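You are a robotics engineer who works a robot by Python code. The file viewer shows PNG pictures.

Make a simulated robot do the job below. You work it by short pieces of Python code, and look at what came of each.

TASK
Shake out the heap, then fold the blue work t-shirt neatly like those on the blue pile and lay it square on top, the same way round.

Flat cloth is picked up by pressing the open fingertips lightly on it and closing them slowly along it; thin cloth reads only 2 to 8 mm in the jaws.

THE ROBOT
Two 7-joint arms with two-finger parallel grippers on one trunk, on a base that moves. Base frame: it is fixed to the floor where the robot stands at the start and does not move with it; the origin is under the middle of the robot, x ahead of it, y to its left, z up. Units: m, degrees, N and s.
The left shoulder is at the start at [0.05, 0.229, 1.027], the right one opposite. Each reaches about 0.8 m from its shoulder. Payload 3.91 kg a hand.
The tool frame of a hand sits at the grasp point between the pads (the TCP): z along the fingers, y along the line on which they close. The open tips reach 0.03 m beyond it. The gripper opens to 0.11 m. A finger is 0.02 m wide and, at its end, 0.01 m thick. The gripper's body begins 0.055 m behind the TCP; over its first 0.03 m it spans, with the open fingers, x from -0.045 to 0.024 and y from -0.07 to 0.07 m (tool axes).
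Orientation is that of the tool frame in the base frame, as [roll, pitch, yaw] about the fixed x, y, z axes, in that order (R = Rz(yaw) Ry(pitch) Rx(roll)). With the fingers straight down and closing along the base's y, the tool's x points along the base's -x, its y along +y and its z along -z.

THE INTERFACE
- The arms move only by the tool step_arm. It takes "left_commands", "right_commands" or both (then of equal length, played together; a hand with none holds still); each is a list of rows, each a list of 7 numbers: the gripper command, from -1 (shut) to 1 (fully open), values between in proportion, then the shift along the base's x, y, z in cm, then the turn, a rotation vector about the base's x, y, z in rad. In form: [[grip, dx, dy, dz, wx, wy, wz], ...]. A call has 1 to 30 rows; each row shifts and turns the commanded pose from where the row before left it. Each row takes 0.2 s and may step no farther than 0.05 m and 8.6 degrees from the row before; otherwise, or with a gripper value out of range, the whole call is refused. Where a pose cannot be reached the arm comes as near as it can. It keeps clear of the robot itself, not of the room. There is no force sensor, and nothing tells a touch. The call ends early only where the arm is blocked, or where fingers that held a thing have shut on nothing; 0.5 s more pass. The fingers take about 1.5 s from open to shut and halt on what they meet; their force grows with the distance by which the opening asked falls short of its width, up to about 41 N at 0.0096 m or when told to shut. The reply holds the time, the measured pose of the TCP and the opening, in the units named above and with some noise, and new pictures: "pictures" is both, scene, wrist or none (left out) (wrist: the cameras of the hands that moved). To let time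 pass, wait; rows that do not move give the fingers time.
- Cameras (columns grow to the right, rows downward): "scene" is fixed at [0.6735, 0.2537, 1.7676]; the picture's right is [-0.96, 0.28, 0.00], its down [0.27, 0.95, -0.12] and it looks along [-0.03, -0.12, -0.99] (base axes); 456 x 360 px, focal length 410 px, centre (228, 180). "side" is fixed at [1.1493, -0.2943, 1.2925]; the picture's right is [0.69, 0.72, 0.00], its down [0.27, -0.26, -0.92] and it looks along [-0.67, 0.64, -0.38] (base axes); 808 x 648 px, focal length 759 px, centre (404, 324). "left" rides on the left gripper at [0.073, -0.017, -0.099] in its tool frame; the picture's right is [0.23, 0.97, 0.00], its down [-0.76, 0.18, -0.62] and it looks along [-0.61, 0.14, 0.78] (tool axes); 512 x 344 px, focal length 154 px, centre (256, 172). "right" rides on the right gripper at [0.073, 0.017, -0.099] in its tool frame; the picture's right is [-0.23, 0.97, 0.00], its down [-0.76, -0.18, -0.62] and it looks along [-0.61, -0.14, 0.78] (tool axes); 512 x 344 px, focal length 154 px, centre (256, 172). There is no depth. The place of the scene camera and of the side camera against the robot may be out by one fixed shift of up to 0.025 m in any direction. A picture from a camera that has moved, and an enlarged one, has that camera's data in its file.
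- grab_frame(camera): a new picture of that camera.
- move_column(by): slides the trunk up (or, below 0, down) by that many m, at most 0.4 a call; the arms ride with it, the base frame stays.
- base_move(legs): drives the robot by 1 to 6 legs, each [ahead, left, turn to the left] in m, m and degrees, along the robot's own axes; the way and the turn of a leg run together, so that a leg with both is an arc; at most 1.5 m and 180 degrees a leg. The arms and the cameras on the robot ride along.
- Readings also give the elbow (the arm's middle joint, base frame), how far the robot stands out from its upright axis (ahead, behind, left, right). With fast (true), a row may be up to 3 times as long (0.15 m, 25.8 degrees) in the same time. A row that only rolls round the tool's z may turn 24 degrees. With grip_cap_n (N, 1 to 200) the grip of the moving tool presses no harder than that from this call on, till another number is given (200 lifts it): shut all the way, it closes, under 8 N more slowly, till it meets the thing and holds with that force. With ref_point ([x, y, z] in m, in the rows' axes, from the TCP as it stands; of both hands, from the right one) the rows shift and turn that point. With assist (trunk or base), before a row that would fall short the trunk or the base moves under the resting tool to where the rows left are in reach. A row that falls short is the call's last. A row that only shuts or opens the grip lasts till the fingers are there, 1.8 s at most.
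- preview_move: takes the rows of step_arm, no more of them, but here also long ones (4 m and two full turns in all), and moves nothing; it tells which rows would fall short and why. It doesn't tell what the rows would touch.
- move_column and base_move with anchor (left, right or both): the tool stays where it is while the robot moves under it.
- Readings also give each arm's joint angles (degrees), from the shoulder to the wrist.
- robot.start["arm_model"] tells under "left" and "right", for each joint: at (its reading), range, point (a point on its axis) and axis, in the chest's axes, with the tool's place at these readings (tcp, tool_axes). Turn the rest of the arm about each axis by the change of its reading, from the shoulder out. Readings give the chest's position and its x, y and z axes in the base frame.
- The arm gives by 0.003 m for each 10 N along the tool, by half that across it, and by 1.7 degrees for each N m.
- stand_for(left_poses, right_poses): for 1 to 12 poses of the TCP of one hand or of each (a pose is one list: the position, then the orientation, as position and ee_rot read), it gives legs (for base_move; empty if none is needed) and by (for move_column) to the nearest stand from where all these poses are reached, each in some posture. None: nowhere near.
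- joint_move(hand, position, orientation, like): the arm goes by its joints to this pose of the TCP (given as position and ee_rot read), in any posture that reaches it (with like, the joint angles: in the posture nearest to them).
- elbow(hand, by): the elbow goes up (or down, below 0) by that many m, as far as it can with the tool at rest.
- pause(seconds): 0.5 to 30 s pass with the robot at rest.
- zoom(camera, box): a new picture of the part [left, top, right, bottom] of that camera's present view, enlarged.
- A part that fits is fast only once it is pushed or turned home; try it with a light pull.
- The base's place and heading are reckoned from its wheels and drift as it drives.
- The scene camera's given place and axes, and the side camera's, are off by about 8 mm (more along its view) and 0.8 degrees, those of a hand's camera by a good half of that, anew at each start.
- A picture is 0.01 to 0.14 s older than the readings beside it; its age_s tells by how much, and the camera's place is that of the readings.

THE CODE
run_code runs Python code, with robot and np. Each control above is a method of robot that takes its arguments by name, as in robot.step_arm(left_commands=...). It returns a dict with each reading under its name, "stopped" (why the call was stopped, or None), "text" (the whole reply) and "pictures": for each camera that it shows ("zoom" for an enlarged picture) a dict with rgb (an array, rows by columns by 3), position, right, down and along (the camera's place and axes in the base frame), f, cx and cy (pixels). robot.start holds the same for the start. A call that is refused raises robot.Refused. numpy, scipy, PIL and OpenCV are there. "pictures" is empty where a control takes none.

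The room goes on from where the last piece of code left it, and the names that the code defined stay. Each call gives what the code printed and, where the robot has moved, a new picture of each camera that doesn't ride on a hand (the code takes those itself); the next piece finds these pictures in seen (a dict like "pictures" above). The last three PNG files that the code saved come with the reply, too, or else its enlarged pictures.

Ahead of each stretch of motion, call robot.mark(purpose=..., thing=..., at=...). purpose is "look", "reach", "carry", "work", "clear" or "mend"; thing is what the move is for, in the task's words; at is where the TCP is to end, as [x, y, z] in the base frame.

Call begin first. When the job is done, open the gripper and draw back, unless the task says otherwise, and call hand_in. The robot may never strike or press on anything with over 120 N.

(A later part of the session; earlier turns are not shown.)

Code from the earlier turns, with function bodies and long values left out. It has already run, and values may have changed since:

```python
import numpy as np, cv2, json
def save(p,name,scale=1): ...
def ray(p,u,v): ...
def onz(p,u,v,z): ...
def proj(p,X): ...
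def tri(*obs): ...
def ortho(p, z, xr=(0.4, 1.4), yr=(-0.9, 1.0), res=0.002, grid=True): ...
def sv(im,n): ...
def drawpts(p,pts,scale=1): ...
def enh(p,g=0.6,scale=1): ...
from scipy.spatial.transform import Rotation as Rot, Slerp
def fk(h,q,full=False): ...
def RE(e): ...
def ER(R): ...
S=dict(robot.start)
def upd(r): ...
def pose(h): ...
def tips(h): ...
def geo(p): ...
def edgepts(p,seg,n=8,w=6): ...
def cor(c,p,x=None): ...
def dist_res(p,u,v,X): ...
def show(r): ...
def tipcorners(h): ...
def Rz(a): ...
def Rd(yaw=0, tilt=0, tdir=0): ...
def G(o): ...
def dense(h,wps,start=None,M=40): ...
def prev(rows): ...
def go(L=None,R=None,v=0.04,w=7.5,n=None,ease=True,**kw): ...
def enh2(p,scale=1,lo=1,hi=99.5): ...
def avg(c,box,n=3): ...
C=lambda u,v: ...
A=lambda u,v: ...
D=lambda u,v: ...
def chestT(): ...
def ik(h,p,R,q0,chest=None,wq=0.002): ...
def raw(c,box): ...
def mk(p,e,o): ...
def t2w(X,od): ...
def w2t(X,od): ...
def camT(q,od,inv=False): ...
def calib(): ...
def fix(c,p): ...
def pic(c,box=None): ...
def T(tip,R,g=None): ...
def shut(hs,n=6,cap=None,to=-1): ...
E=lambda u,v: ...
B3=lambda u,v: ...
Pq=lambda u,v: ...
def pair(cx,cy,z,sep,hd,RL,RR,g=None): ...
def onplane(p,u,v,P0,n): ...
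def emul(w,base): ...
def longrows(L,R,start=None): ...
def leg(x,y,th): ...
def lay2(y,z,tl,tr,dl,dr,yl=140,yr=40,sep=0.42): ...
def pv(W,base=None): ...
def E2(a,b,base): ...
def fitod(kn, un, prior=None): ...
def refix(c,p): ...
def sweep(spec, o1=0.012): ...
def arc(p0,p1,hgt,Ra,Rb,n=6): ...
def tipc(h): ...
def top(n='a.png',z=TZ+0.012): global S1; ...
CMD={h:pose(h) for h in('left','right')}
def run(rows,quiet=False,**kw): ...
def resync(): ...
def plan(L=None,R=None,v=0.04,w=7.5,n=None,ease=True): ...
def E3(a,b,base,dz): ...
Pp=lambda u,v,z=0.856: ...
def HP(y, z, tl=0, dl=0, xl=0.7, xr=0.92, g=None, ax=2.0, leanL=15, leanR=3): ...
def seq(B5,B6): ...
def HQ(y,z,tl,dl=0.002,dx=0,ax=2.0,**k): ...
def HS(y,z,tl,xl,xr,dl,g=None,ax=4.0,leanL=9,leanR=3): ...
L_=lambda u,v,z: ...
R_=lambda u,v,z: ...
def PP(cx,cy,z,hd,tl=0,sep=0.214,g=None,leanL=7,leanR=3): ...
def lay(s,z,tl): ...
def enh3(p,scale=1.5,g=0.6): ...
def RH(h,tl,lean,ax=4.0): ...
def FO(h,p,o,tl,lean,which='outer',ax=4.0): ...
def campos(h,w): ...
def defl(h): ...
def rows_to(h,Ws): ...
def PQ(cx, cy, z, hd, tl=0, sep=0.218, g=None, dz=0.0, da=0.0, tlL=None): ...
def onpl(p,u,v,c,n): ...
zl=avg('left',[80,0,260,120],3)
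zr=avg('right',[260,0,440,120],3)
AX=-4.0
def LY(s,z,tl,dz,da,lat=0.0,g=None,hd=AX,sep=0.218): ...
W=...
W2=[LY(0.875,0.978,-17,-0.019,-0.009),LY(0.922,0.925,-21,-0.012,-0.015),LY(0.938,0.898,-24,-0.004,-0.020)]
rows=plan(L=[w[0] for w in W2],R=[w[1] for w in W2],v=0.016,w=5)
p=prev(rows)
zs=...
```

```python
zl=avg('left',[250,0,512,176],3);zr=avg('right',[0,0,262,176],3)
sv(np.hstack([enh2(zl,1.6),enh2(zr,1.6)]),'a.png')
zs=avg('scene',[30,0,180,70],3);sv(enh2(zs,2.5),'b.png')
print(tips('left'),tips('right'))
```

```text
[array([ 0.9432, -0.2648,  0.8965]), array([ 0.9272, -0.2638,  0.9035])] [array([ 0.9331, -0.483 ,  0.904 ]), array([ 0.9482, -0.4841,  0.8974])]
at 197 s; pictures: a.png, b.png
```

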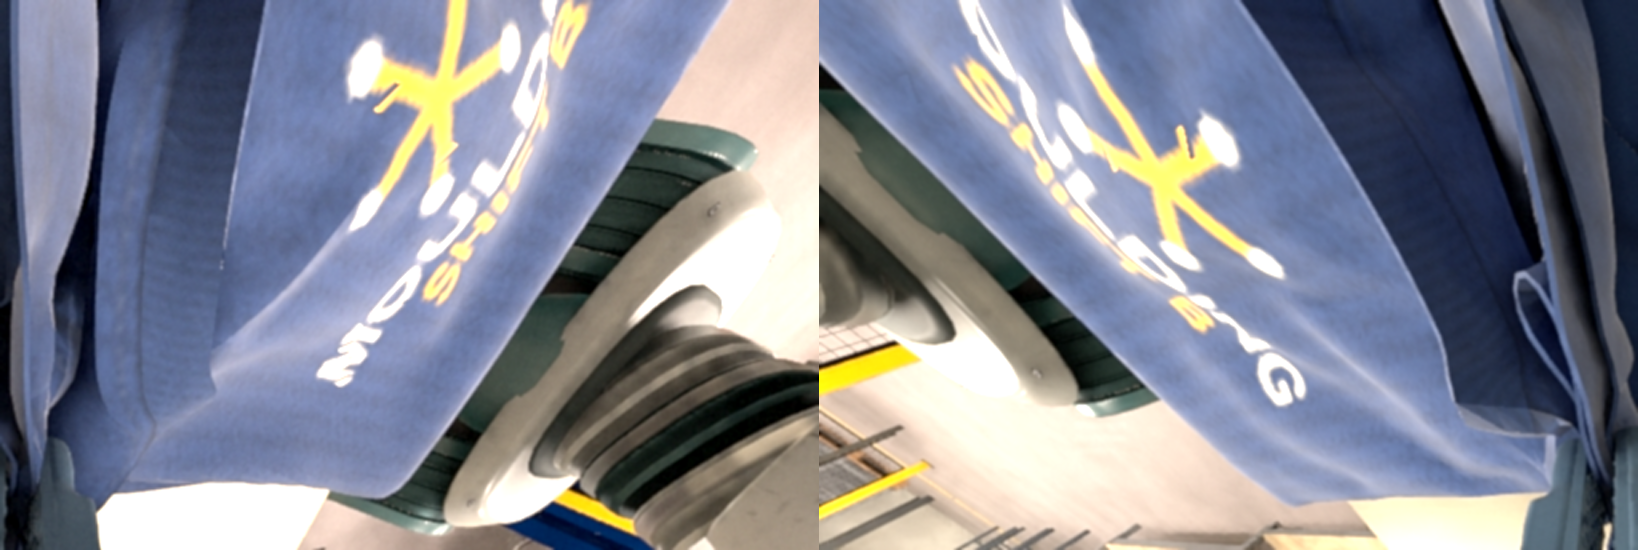

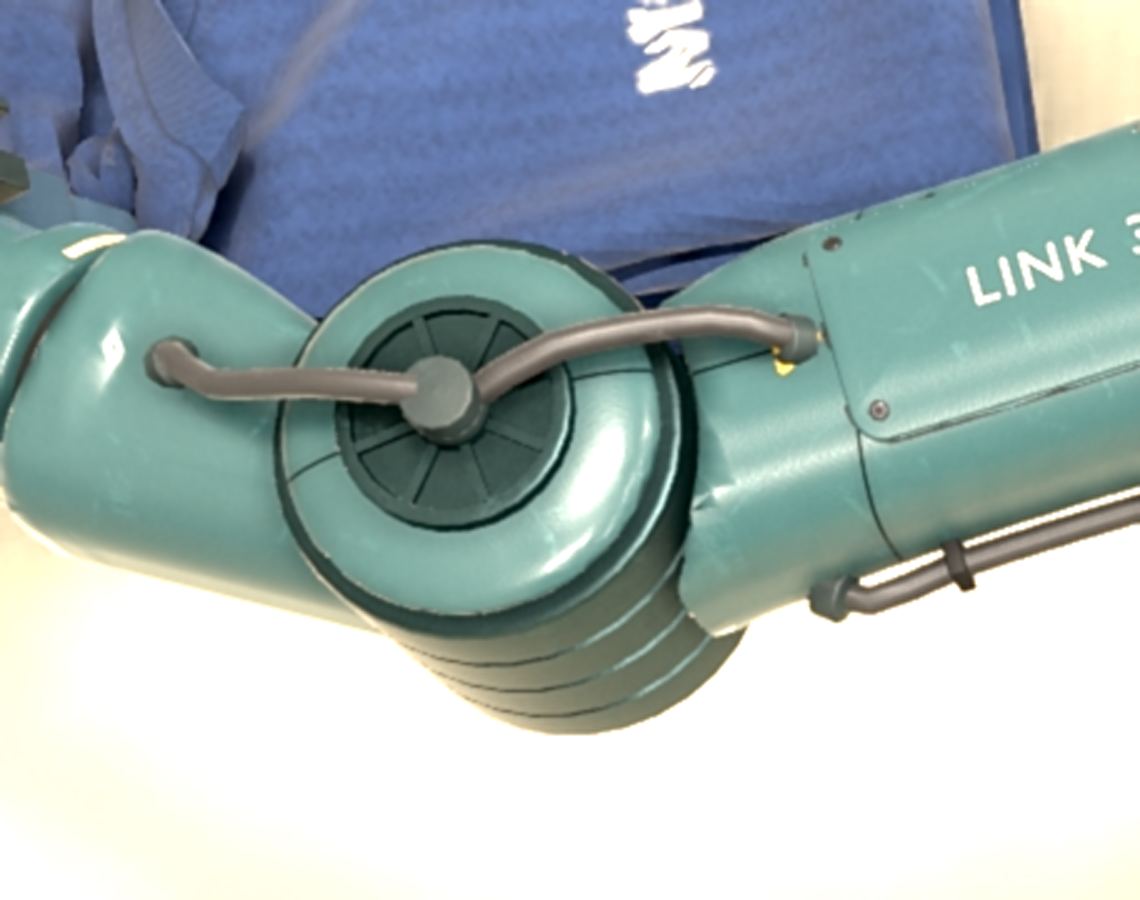

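```python
k=1.6
def L_(u,v): return (zl,u/k,v/k)
def R_(u,v): return (zr,(u-819)/k,v/k)
for n,a,b in[('star top',(366,70),(1218,142)),('star centre',(441,92),(1165,185)),('dot LL',(437,196),(1074,127)),('dot LR',(510,48),(1182,257)),('dot L',(367,208),(1078,38)),('S',(438,285),(978,85)),('B',(572,35),(1190,313))]:
    X,e=tri(L_(*a),R_(*b));print(n,X.round(3),e)
X,e=tri(L_(335,378),(zs,675/2.5,88/2.5));print('M',X.round(3),e)
X,e=tri(L_(212,392),(zs,243/2.5,107/2.5));print('collar tip L',X.round(3),e)
for z in(0.87,0.88,0.89):
    print(z,'L corner',onz(*L_(385,497),z).round(3),'L edge',onz(*L_(250,482),z).round(3),'R corner',onz(*R_(1293,503),z).round(3),'R edge',onz(*R_(1450,497),z).round(3),'fold',onz(*L_(640,115),z).round(3),onz(*R_(850,95),z).round(3))
print('scene fold',onz(zs,990/2.5,0,0.868).round(3),onz(zs,1014/2.5,155/2.5,0.868).round(3),'pile',onz(zs,1020/2.5,0,0.85).round(3),onz(zs,1039/2.5,145/2.5,0.85).round(3))
print('scene left edge',onz(zs,800/2.5,218/2.5,0.875).round(3),onz(zs,640/2.5,240/2.5,0.875).round(3),onz(zs,620/2.5,272/2.5,0.862).round(3))
```

```text
star top [ 0.84  -0.379  0.887] [0.0003, 0.0003]
star centre [ 0.81  -0.381  0.891] [0.0004, 0.0004]
dot LL [ 0.783 -0.36   0.89 ] [0.0008, 0.0008]
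dot LR [ 0.784 -0.398  0.889] [0.0008, 0.0008]
dot L [ 0.818 -0.35   0.891] [0.0005, 0.0005]
S [ 0.736 -0.336  0.882] [0.0002, 0.0002]
B [ 0.736 -0.414  0.878] [0.0014, 0.0014]
M [ 0.764 -0.292  0.876] [0.0006, 0.0006]
collar tip L [ 0.881 -0.294  0.914] [0.0001, 0.0001]
0.87 L corner [ 0.631 -0.215  0.87 ] L edge [ 0.779 -0.235  0.87 ] R corner [ 0.659 -0.532  0.87 ] R edge [ 0.815 -0.525  0.87 ] fold [ 0.63  -0.416  0.87 ] [ 0.607 -0.301  0.87 ]
0.88 L corner [ 0.656 -0.223  0.88 ] L edge [ 0.794 -0.241  0.88 ] R corner [ 0.684 -0.523  0.88 ] R edge [ 0.83  -0.517  0.88 ] fold [ 0.655 -0.41   0.88 ] [ 0.637 -0.309  0.88 ]
0.89 L corner [ 0.681 -0.23   0.89 ] L edge [ 0.809 -0.247  0.89 ] R corner [ 0.71  -0.515  0.89 ] R edge [ 0.844 -0.508  0.89 ] fold [ 0.68  -0.404  0.89 ] [ 0.666 -0.317  0.89 ]
scene fold [ 0.666 -0.3    0.868] [ 0.671 -0.249  0.868] pile [ 0.657 -0.309  0.85 ] [ 0.663 -0.261  0.85 ]
scene left edge [ 0.738 -0.242  0.875] [ 0.786 -0.248  0.875] [ 0.796 -0.246  0.862]
at 197 s; pictures: none, as the robot has not moved
```

```python
def FN(h,p,o,tl,hd=AX,lean=None,g=None):
    # pose from the finger nearer the robot (tip centre p)
    R=Rz(hd-90)@Rot.from_euler('x',tl,degrees=True).as_matrix()@(Rd(180,7 if lean is None else lean,0) if h=='left' else Rd(0,3 if lean is None else lean,0))
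    u=R[:,1]*np.sign(R[0,1]);return T(np.array(p,float)+u*(o/2+0.005),R,G(o) if g is None else g)
a,b=LY(0.945,0.887,-24,-0.002,-0.020,lat=0.005)
uL=a[1][:,1]*np.sign(a[1][0,1]);uR=b[1][:,1]*np.sign(b[1][0,1])
nL=a[0]+0.03*a[1][:,2]-uL*0.0087;nR=b[0]+0.03*b[1][:,2]-uR*0.0083;print(nL,nR)
a0,b0=LY(0.942,0.8925,-24,-0.003,-0.020,lat=0.0025)
WL=[(a0[0],a0[1],-1),(a[0],a[1],-1),(a[0],a[1],-1)]+[FN('left',nL+[d,0,e],o,t) for o,t,d,e in[(0.02,-22,0.001,0.001),(0.035,-19,0.002,0.002),(0.05,-16,0.004,0.003)]]
WR=[(b0[0],b0[1],-1),(b[0],b[1],-1),(b[0],b[1],-1)]+[FN('right',nR+[d,0,e],o,t) for o,t,d,e in[(0.02,-22,0.001,0.001),(0.035,-19,0.002,0.002),(0.05,-16,0.004,0.003)]]
rows={'left':rows_to('left',WL),'right':rows_to('right',WR)}
p=prev(rows)
if 'every row' in p['text']:
    robot.mark(purpose='carry',thing='folded blue work t-shirt onto the blue pile',at=[float(v) for v in a[0]])
    r=run({h:x[:2] for h,x in rows.items()},quiet=True)
    robot.mark(purpose='clear',thing='folded blue work t-shirt on the blue pile',at=[float(v) for v in WL[-1][0]])
    r=run({h:x[3:] for h,x in rows.items()})
    pl=pic('left');pr=pic('right')
    sv(np.hstack([enh2(pl,1.6),enh2(pr,1.6)]),'a.png')
    zs=avg('scene',[0,0,180,80],3);sv(enh2(zs,2.5),'b.png')
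```

```text
[ 0.9351 -0.2596  0.8935] [ 0.9402 -0.4785  0.8914]
every row is in reach
stopped: None | t 199.3
left [0.9769, -0.2585, 0.9168] [163.4, -6.6, -92.0] open 0.0502 q [86.4, 10.2, -91.4, 45.0, -75.9, 95.3, -52.9] elb [0.7901, -0.0629, 1.1188]
right [0.9812, -0.4801, 0.9152] [-163.7, 2.5, 86.5] open 0.0499 q [93.4, 3.0, -119.7, 30.3, -58.5, 94.7, -67.8] elb [0.7488, -0.5529, 1.147]
base [0.41, -0.2963, -5.1] chest [0.4098, -0.2944, 1.1388]
at 200 s; pictures: scene, side, a.png, b.png
```

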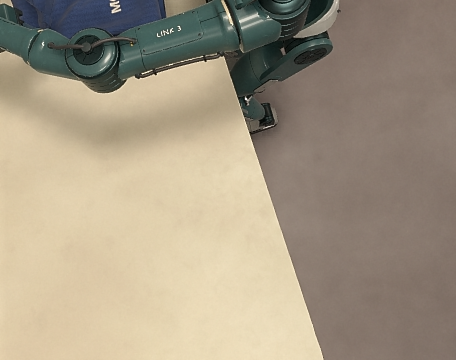

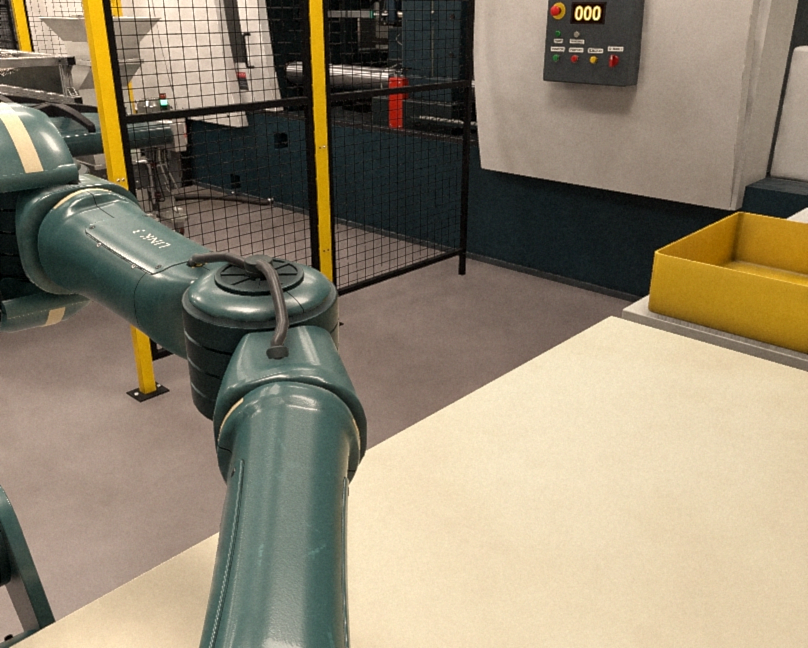

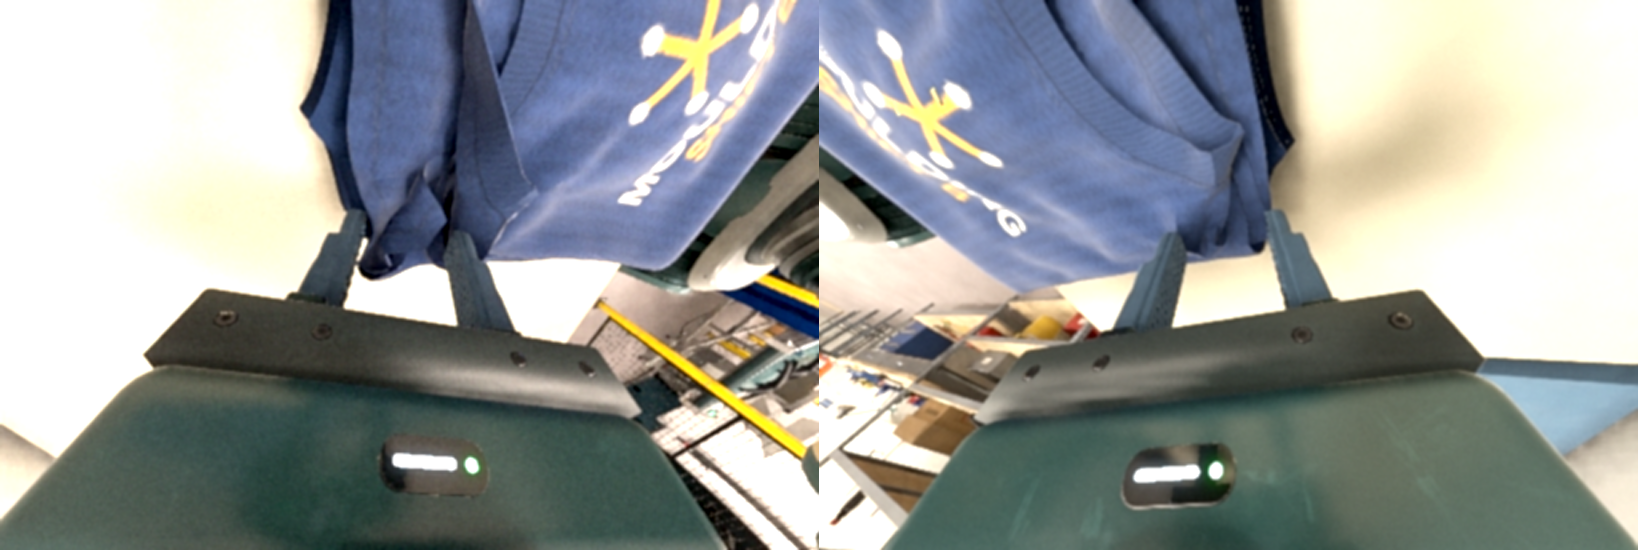

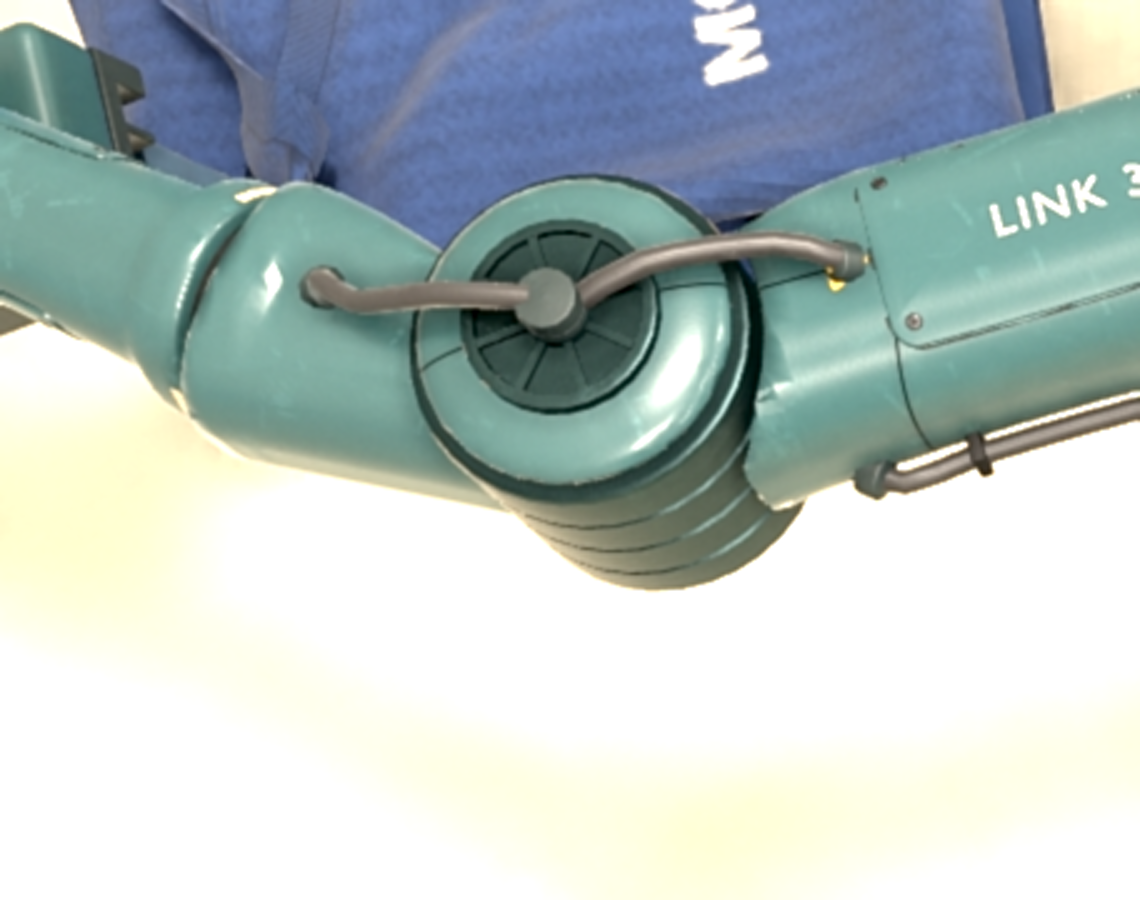

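```python
zl=avg('left',[180,50,380,190],3);zr=avg('right',[150,40,350,180],3)
sv(np.hstack([enh2(zl,1.6),enh2(zr,1.6)]),'a.png')
zs=avg('scene',[10,0,80,45],3);sv(enh2(zs,1.6),'b.png')
print(tips('left'),tips('right'))
```

```text
[array([ 0.997 , -0.2635,  0.8797]), array([ 0.9394, -0.2595,  0.8968])] [array([ 0.944 , -0.4787,  0.8948]), array([ 1.0014, -0.483 ,  0.878 ])]
at 200 s; pictures: a.png, b.png
```

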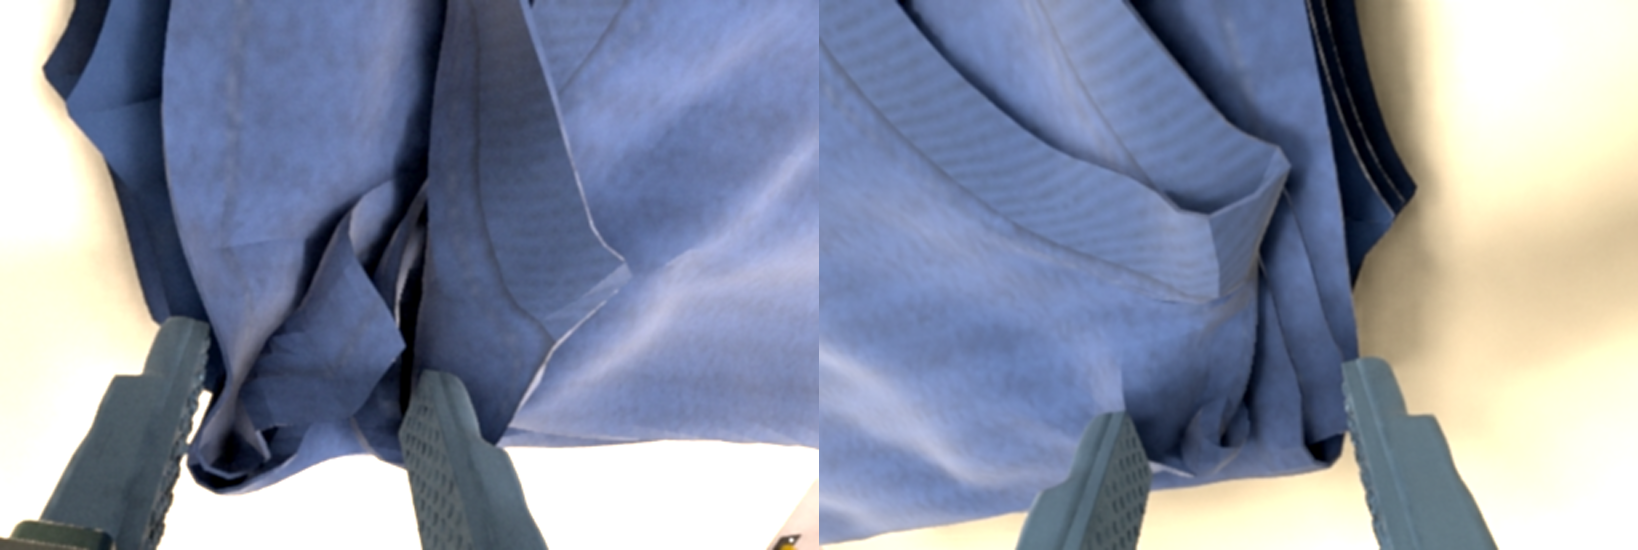

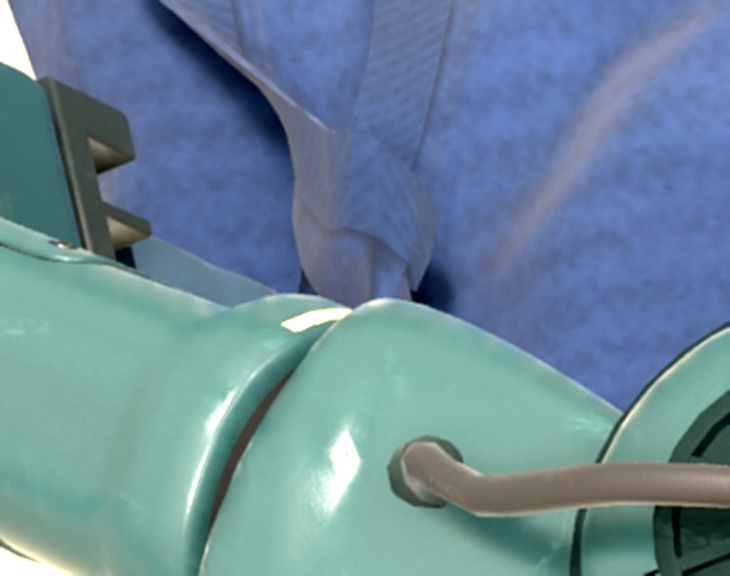

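```python
WL=[FN('left',[0.962,-0.261,0.896],0.05,-10),FN('left',[0.987,-0.263,0.899],0.05,-4),FN('left',[0.995,-0.260,0.93],0.055,-2),FN('left',[0.965,-0.255,0.99],0.06,-6)]
WR=[FN('right',[0.955,-0.4795,0.897],0.05,-12),FN('right',[0.970,-0.4805,0.905],0.05,-8),FN('right',[0.975,-0.483,0.935],0.055,-6),FN('right',[0.955,-0.487,0.99],0.06,-6)]
rows=plan(L=WL,R=WR,v=0.016,w=5);p=prev(rows);print(len(rows['left']))
if 'every row' in p['text']:
    robot.mark(purpose='clear',thing='folded blue work t-shirt on the blue pile',at=[float(v) for v in WL[-1][0]])
    r=run(rows)
    pl=pic('left');pr=pic('right')
    sv(np.hstack([enh2(pl,1.6),enh2(pr,1.6)]),'a.png')
    zs=avg('scene',[0,0,180,80],3);sv(enh2(zs,2.5),'b.png')
    sv(np.hstack([ortho(pl,0.876,xr=(0.6,1.06),yr=(-0.56,-0.18),res=0.0006),ortho(pr,0.872,xr=(0.6,1.06),yr=(-0.56,-0.18),res=0.0006)]),'c.png')
```

```text
every row is in reach
10
stopped: None | t 201.9
left [1.0024, -0.2531, 1.0169] [174.2, -7.1, -93.4] open 0.0583 q [96.3, 13.1, -88.9, 49.7, -77.7, 96.0, -51.0] elb [0.7871, -0.047, 1.172]
right [0.9927, -0.4876, 1.0167] [-174.2, 3.1, 86.5] open 0.0586 q [107.8, 9.3, -120.2, 44.9, -58.4, 91.2, -62.1] elb [0.732, -0.5861, 1.223]
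base [0.41, -0.2963, -5.1] chest [0.4096, -0.2944, 1.1384]
at 202 s; pictures: scene, side, a.png, b.png, c.png
```

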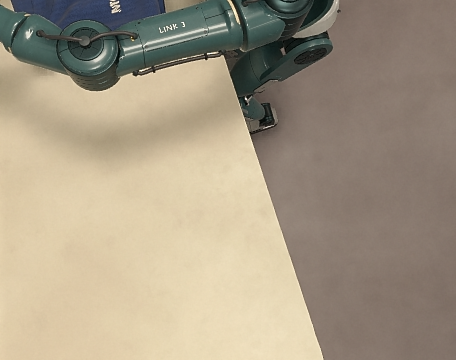

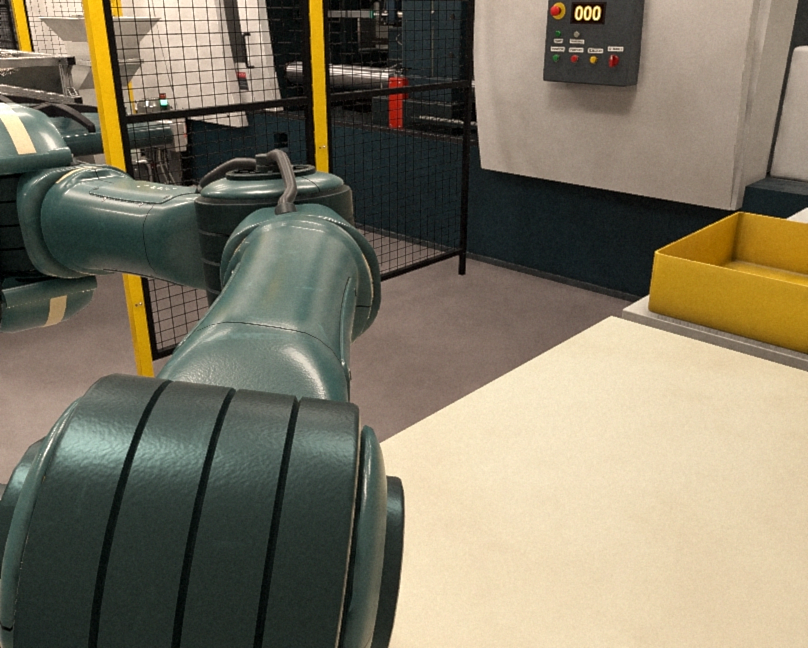

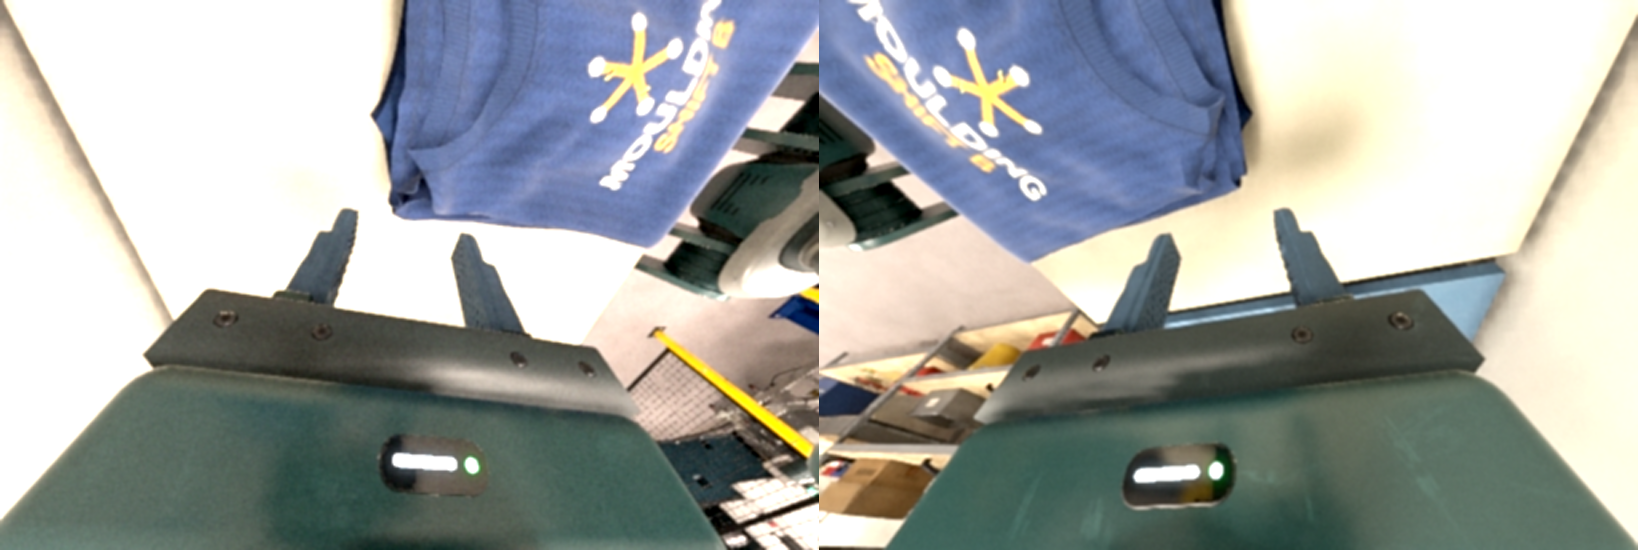

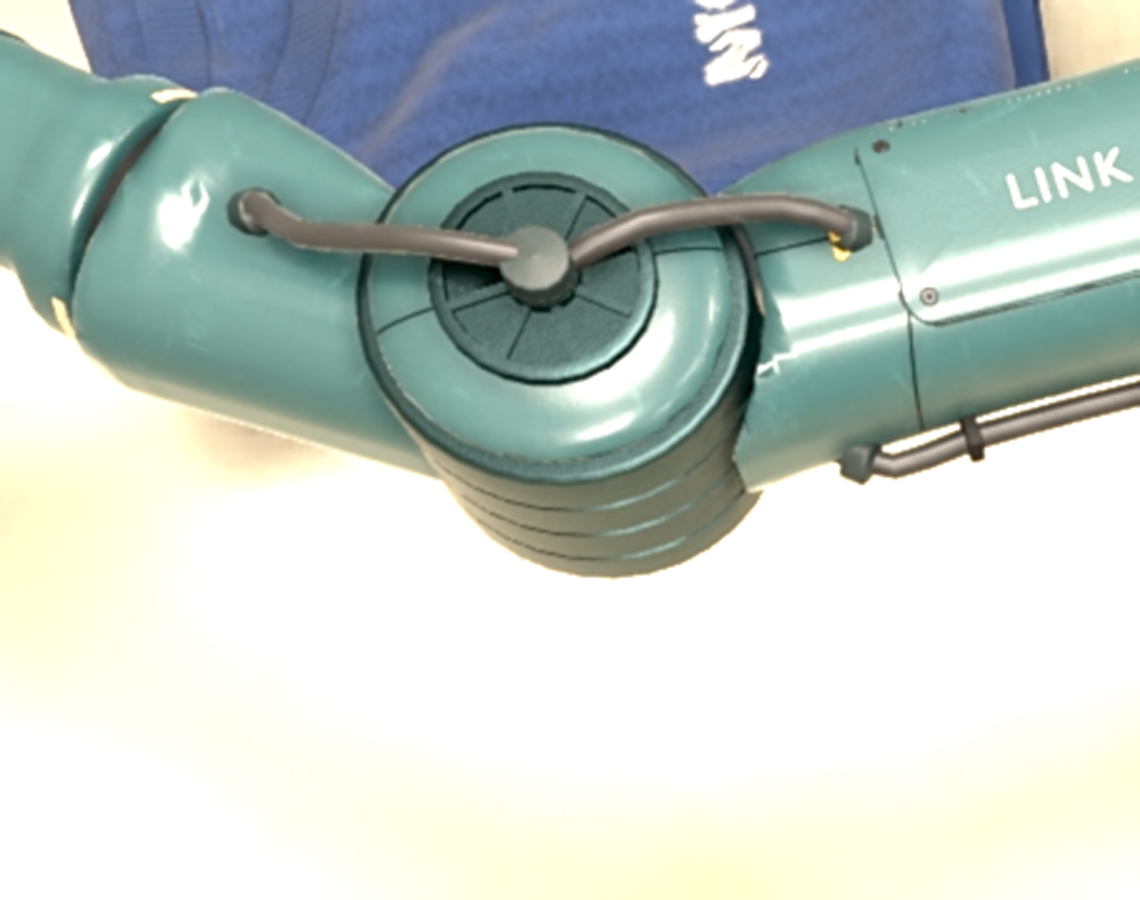

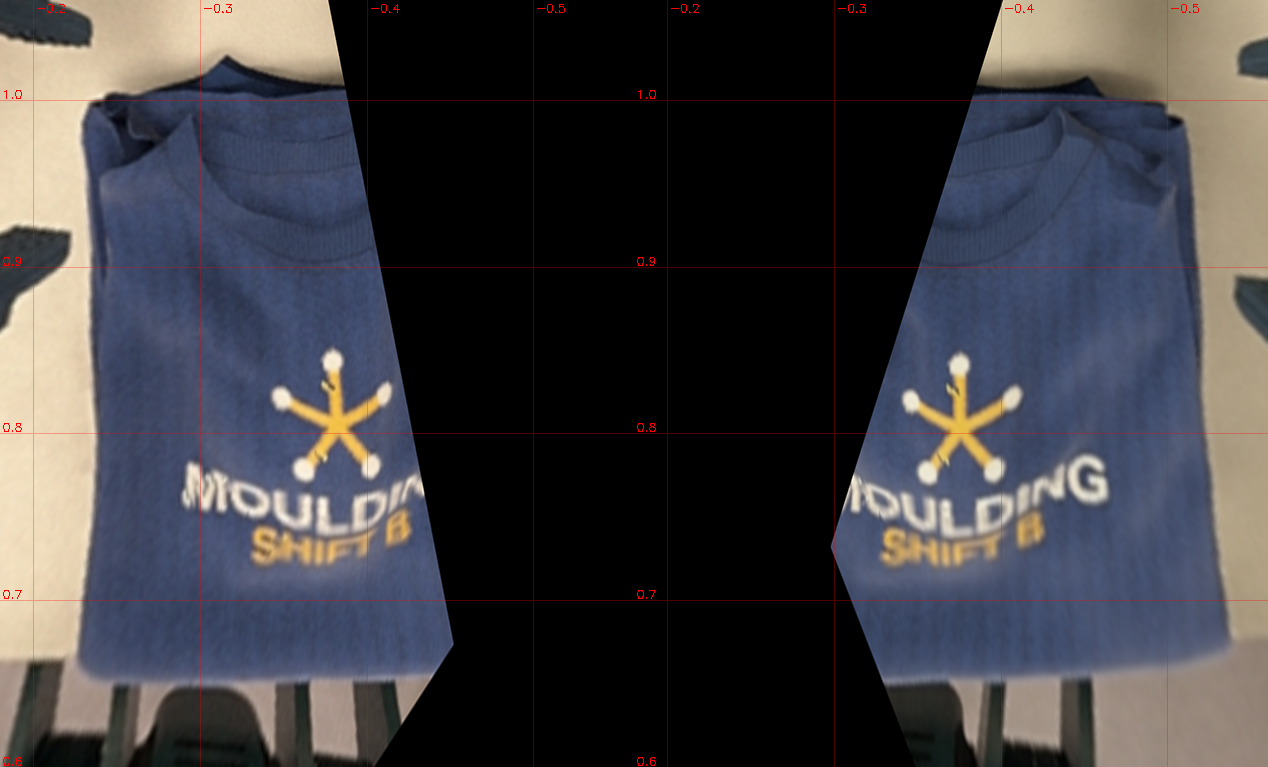

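```python
zl=avg('left',[220,0,470,168],3);zr=avg('right',[40,0,290,168],3)
sv(np.hstack([enh2(zl,1.6),enh2(zr,1.6)]),'a.png')
zl2=avg('left',[220,60,340,150],3);zr2=avg('right',[170,40,290,140],3)
sv(np.hstack([enh2(zl2,1.6),enh2(zr2,1.6)]),'b.png')
```

```text
at 202 s; pictures: a.png, b.png
```

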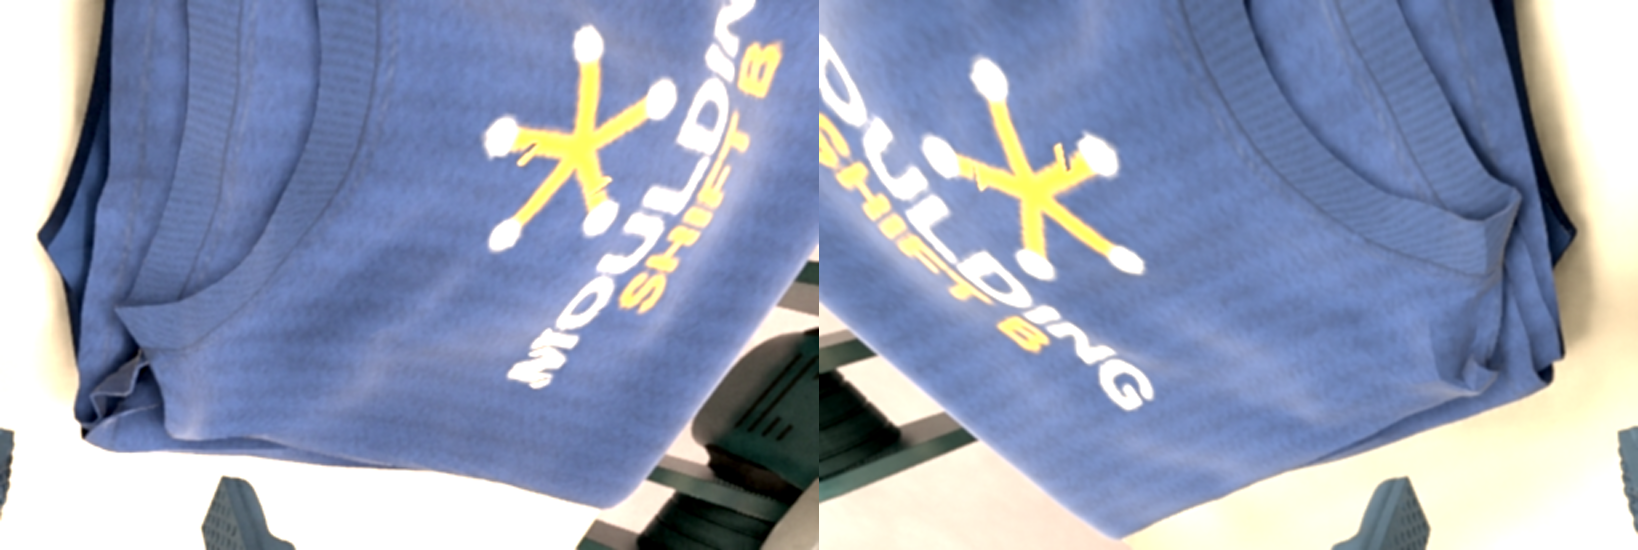

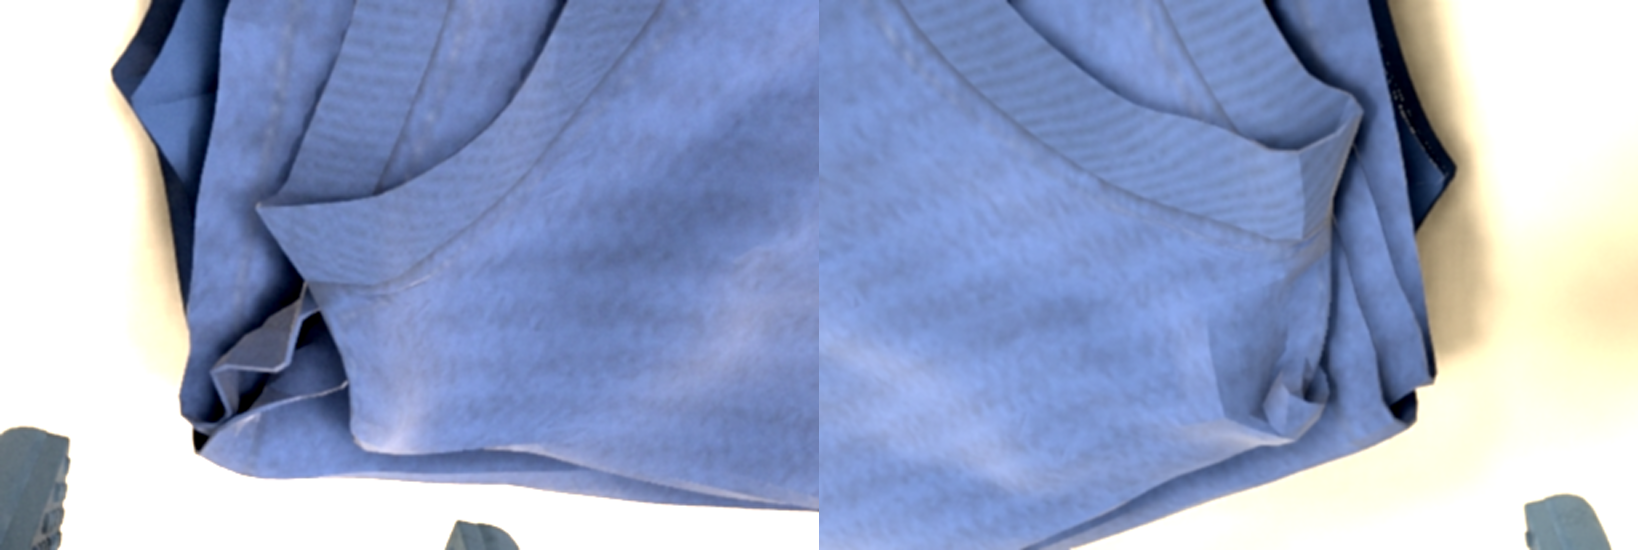

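```python
for n,a,b in[('star top',(501,137),(1099,157)),('star centre',(583,152),(1032,190)),('dot LL',(599,217),(940,157)),('dot LR',(661,99),(1037,265)),('dot L',(504,235),(989,78)),('dot R',(589,44),(1127,260)),('B',(760,70),(1023,335))]:
    X,e=tri(L_(*a),R_(*b));print(n,X.round(3),e)
for n,f,uv,z in[('L shoulder',L_,(168,435),0.879),('L collar tip',L_,(116,308),0.881),('L hem corner',L_,(84,437),0.868),('hem edge L',L_,(105,180),0.864),('L fold corner',L_,(625,505),0.88),('L edge mid',L_,(420,471),0.875),('fold mid',L_,(815,245),0.882),('pile L tip',L_,(50,250),0.855),
                ('R shoulder',R_,(1480,393),0.876),('R collar tip',R_,(1521,197),0.879),('R hem corner',R_,(1552,380),0.864),('hem edge R',R_,(1530,170),0.86),('R fold corner',R_,(1120,538),0.876),('R edge mid',R_,(1300,468),0.871),('fold mid',R_,(822,290),0.879),('pile R tip',R_,(1570,238),0.852)]:
    print(n,onz(*f(*uv),z).round(3),' dz+0.008:',onz(*f(*uv),z+0.008).round(3))
a_=ortho(zl,0.880,xr=(0.62,1.05),yr=(-0.57,-0.18),res=0.0005,grid=False);b_=ortho(zr,0.877,xr=(0.62,1.05),yr=(-0.57,-0.18),res=0.0005,grid=False)
m=a_.copy();m[:,390:]=b_[:,390:]
PILE=[(0.99,-0.247),(1.013,-0.313),(0.995,-0.385),(1.006,-0.456),(0.972,-0.519),(0.73,-0.499),(0.648,-0.492),(0.667,-0.229),(0.74,-0.233)]
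m=np.clip(m.astype(float)*1.5,0,255).astype(np.uint8)
cv2.polylines(m,[np.array([[(-0.18-y)/0.0005,(1.05-x)/0.0005] for x,y in PILE],np.int32)],True,(255,0,0),1);sv(m,'c.png')
```

```text
star top [ 0.85  -0.377  0.885] [0.0003, 0.0003]
star centre [ 0.817 -0.378  0.889] [0.0015, 0.0015]
dot LL [ 0.794 -0.36   0.89 ] [0.0005, 0.0005]
dot LR [ 0.796 -0.397  0.89 ] [0.0011, 0.0011]
dot L [ 0.827 -0.348  0.882] [0.0007, 0.0007]
dot R [ 0.832 -0.407  0.885] [0.0008, 0.0008]
B [ 0.747 -0.417  0.878] [0.0012, 0.0012]
L shoulder [ 0.957 -0.242  0.879]  dz+0.008: [ 0.959 -0.244  0.887]
L collar tip [ 0.992 -0.295  0.881]  dz+0.008: [ 0.993 -0.296  0.889]
L hem corner [ 0.997 -0.232  0.868]  dz+0.008: [ 0.998 -0.235  0.876]
hem edge L [ 1.001 -0.339  0.864]  dz+0.008: [ 1.002 -0.339  0.872]
L fold corner [ 0.657 -0.232  0.88 ]  dz+0.008: [ 0.669 -0.235  0.888]
L edge mid [ 0.804 -0.237  0.875]  dz+0.008: [ 0.812 -0.239  0.883]
fold mid [ 0.663 -0.37   0.882]  dz+0.008: [ 0.675 -0.368  0.89 ]
pile L tip [ 1.021 -0.311  0.855]  dz+0.008: [ 1.021 -0.311  0.863]
R shoulder [ 0.954 -0.503  0.876]  dz+0.008: [ 0.957 -0.5    0.884]
R collar tip [ 0.998 -0.434  0.879]  dz+0.008: [ 0.999 -0.433  0.887]
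R hem corner [ 0.988 -0.511  0.864]  dz+0.008: [ 0.989 -0.508  0.872]
hem edge R [ 1.001 -0.428  0.86 ]  dz+0.008: [ 1.002 -0.428  0.868]
R fold corner [ 0.683 -0.535  0.876]  dz+0.008: [ 0.694 -0.531  0.884]
R edge mid [ 0.835 -0.52   0.871]  dz+0.008: [ 0.841 -0.517  0.879]
fold mid [ 0.671 -0.374  0.879]  dz+0.008: [ 0.684 -0.376  0.887]
pile R tip [ 1.01  -0.457  0.852]  dz+0.008: [ 1.011 -0.455  0.86 ]
at 202 s; pictures: c.png
```

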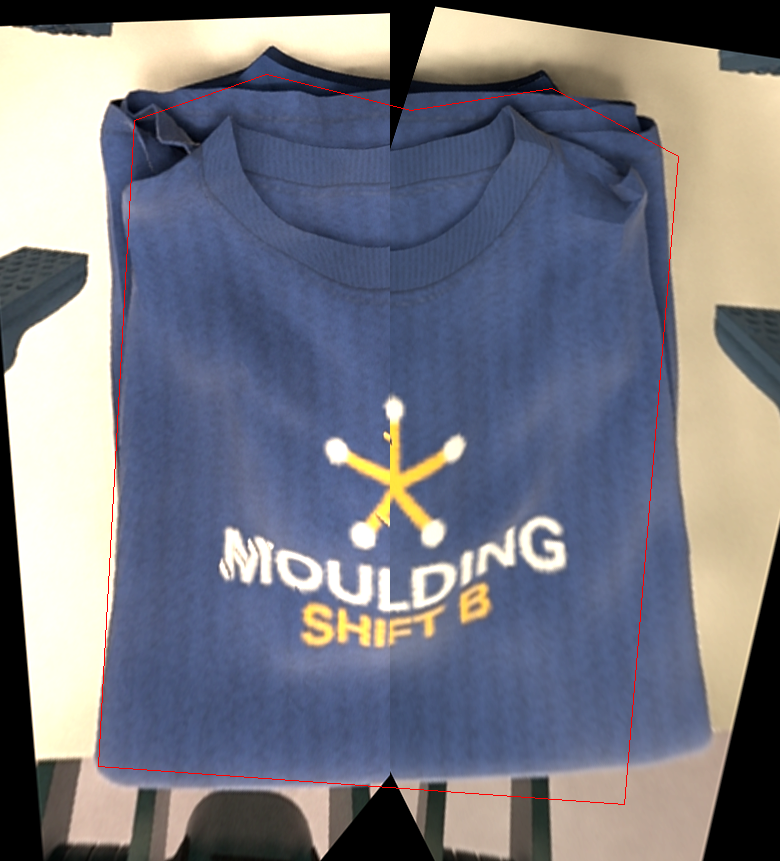

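```python
def FF(h,p,o,tl,hd=0.0,lean=None,g=None):
    # pose from the finger farther from the robot (tip centre p)
    R=Rz(hd-90)@Rot.from_euler('x',tl,degrees=True).as_matrix()@(Rd(180,7 if lean is None else lean,0) if h=='left' else Rd(0,3 if lean is None else lean,0))
    u=R[:,1]*np.sign(R[0,1]);return T(np.array(p,float)-u*(o/2+0.005),R,G(o) if g is None else g)
fL=np.array([0.955,-0.271,0.869]);fR=np.array([0.957,-0.478,0.865])
WL=[FF('left',fL+[0.004,0.003,0.04],0.036,0,lean=8),FF('left',fL,0.036,0,lean=8)]
WR=[FF('right',fR+[0.004,-0.002,0.04],0.036,0,lean=0),FF('right',fR,0.036,0,lean=0)]
print(campos('left',WL[-1])-campos('right',WR[-1]))
rows=plan(L=WL,R=WR,v=0.025,w=5);p=prev(rows);print(len(rows['left']))
if 'every row' in p['text']:
    robot.mark(purpose='mend',thing='shoulders of the folded blue work t-shirt',at=[float(v) for v in WL[-1][0]])
    r=run(rows,quiet=True);CMD['left']=WL[-1][:2];CMD['right']=WR[-1][:2];defl('left');defl('right')
    zl=avg('left',[160,50,360,190],2);zr=avg('right',[150,50,350,190],2)
    sv(np.hstack([enh2(zl,1.6),enh2(zr,1.6)]),'a.png')
```

```text
[-0.002   0.0797  0.0129]
every row is in reach
7
left defl mm [ 0.3 -0.9  1.2] deg [ 0.1  -0.3  -0.16] tips [array([ 0.9554, -0.2719,  0.8703]), array([ 0.9094, -0.2718,  0.8701])]
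right defl mm [-0.2  0.1  0.5] deg [-0.1  0.2  0.3] tips [array([ 0.9105, -0.4781,  0.8656]), array([ 0.9568, -0.4778,  0.8654])]
at 204 s; pictures: scene, side, a.png
```

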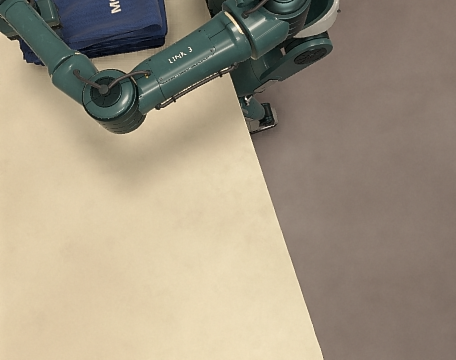

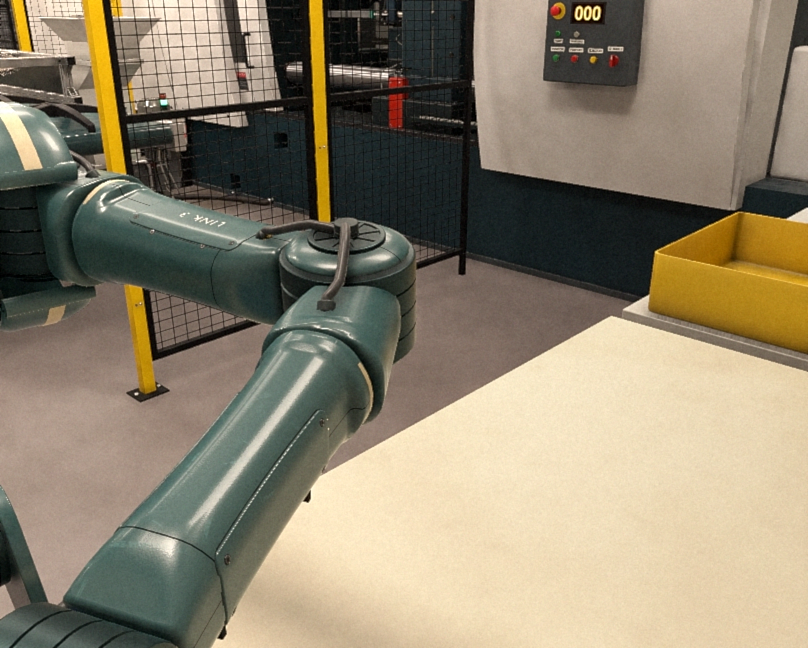

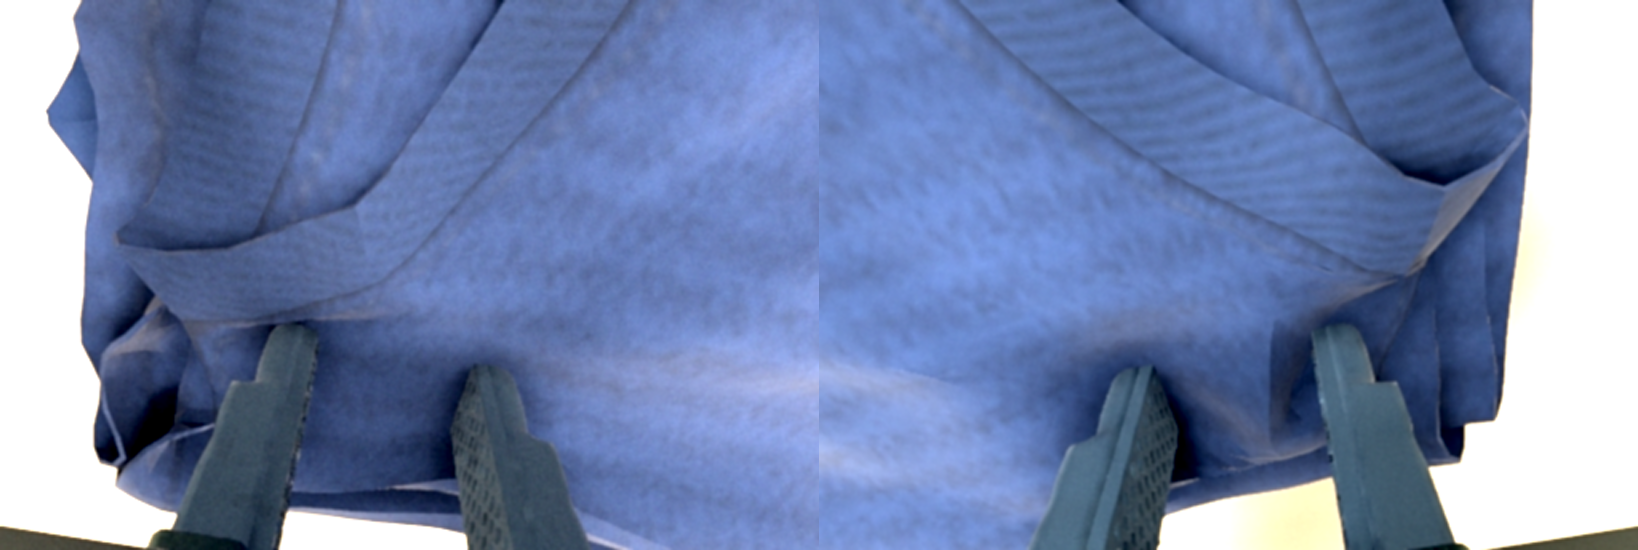

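```python
fL=np.array([0.955,-0.271,0.8692]);fR=np.array([0.957,-0.478,0.8642])
os_=[0.028,0.020,0.012,0.004]
WL=[FF('left',fL,o,0,lean=8) for o in os_];WR=[FF('right',fR,o,0,lean=0) for o in os_]
WL[-1]=(*WL[-1][:2],-1);WR[-1]=(*WR[-1][:2],-1)
rows={'left':rows_to('left',WL)+[[-1,0,0,0,0,0,0]],'right':rows_to('right',WR)+[[-1,0,0,0,0,0,0]]}
r=run(rows,quiet=True);CMD['left']=WL[-1][:2];CMD['right']=WR[-1][:2];defl('left');defl('right');print(S['left_opening'],S['right_opening'],r['stopped'])
pl=pic('left');pr=pic('right')
zl=avg('left',[160,50,360,190],2);zr=avg('right',[150,50,350,190],2)
sv(np.hstack([enh2(zl,1.6),enh2(zr,1.6)]),'a.png');sv(np.hstack([enh2(pl,1.6),enh2(pr,1.6)]),'b.png')
```

```text
left defl mm [-1.4 -1.5  0.9] deg [ 0.1   0.1  -0.21] tips [array([ 0.9528, -0.2724,  0.8701]), array([ 0.9403, -0.2724,  0.8701])]
right defl mm [-1.  -0.3  0.1] deg [-0.1  0.4  0.3] tips [array([ 0.9425, -0.4784,  0.8643]), array([ 0.955 , -0.4783,  0.8643])]
0.0025 0.0025 None
at 205 s; pictures: scene, side, a.png, b.png
```

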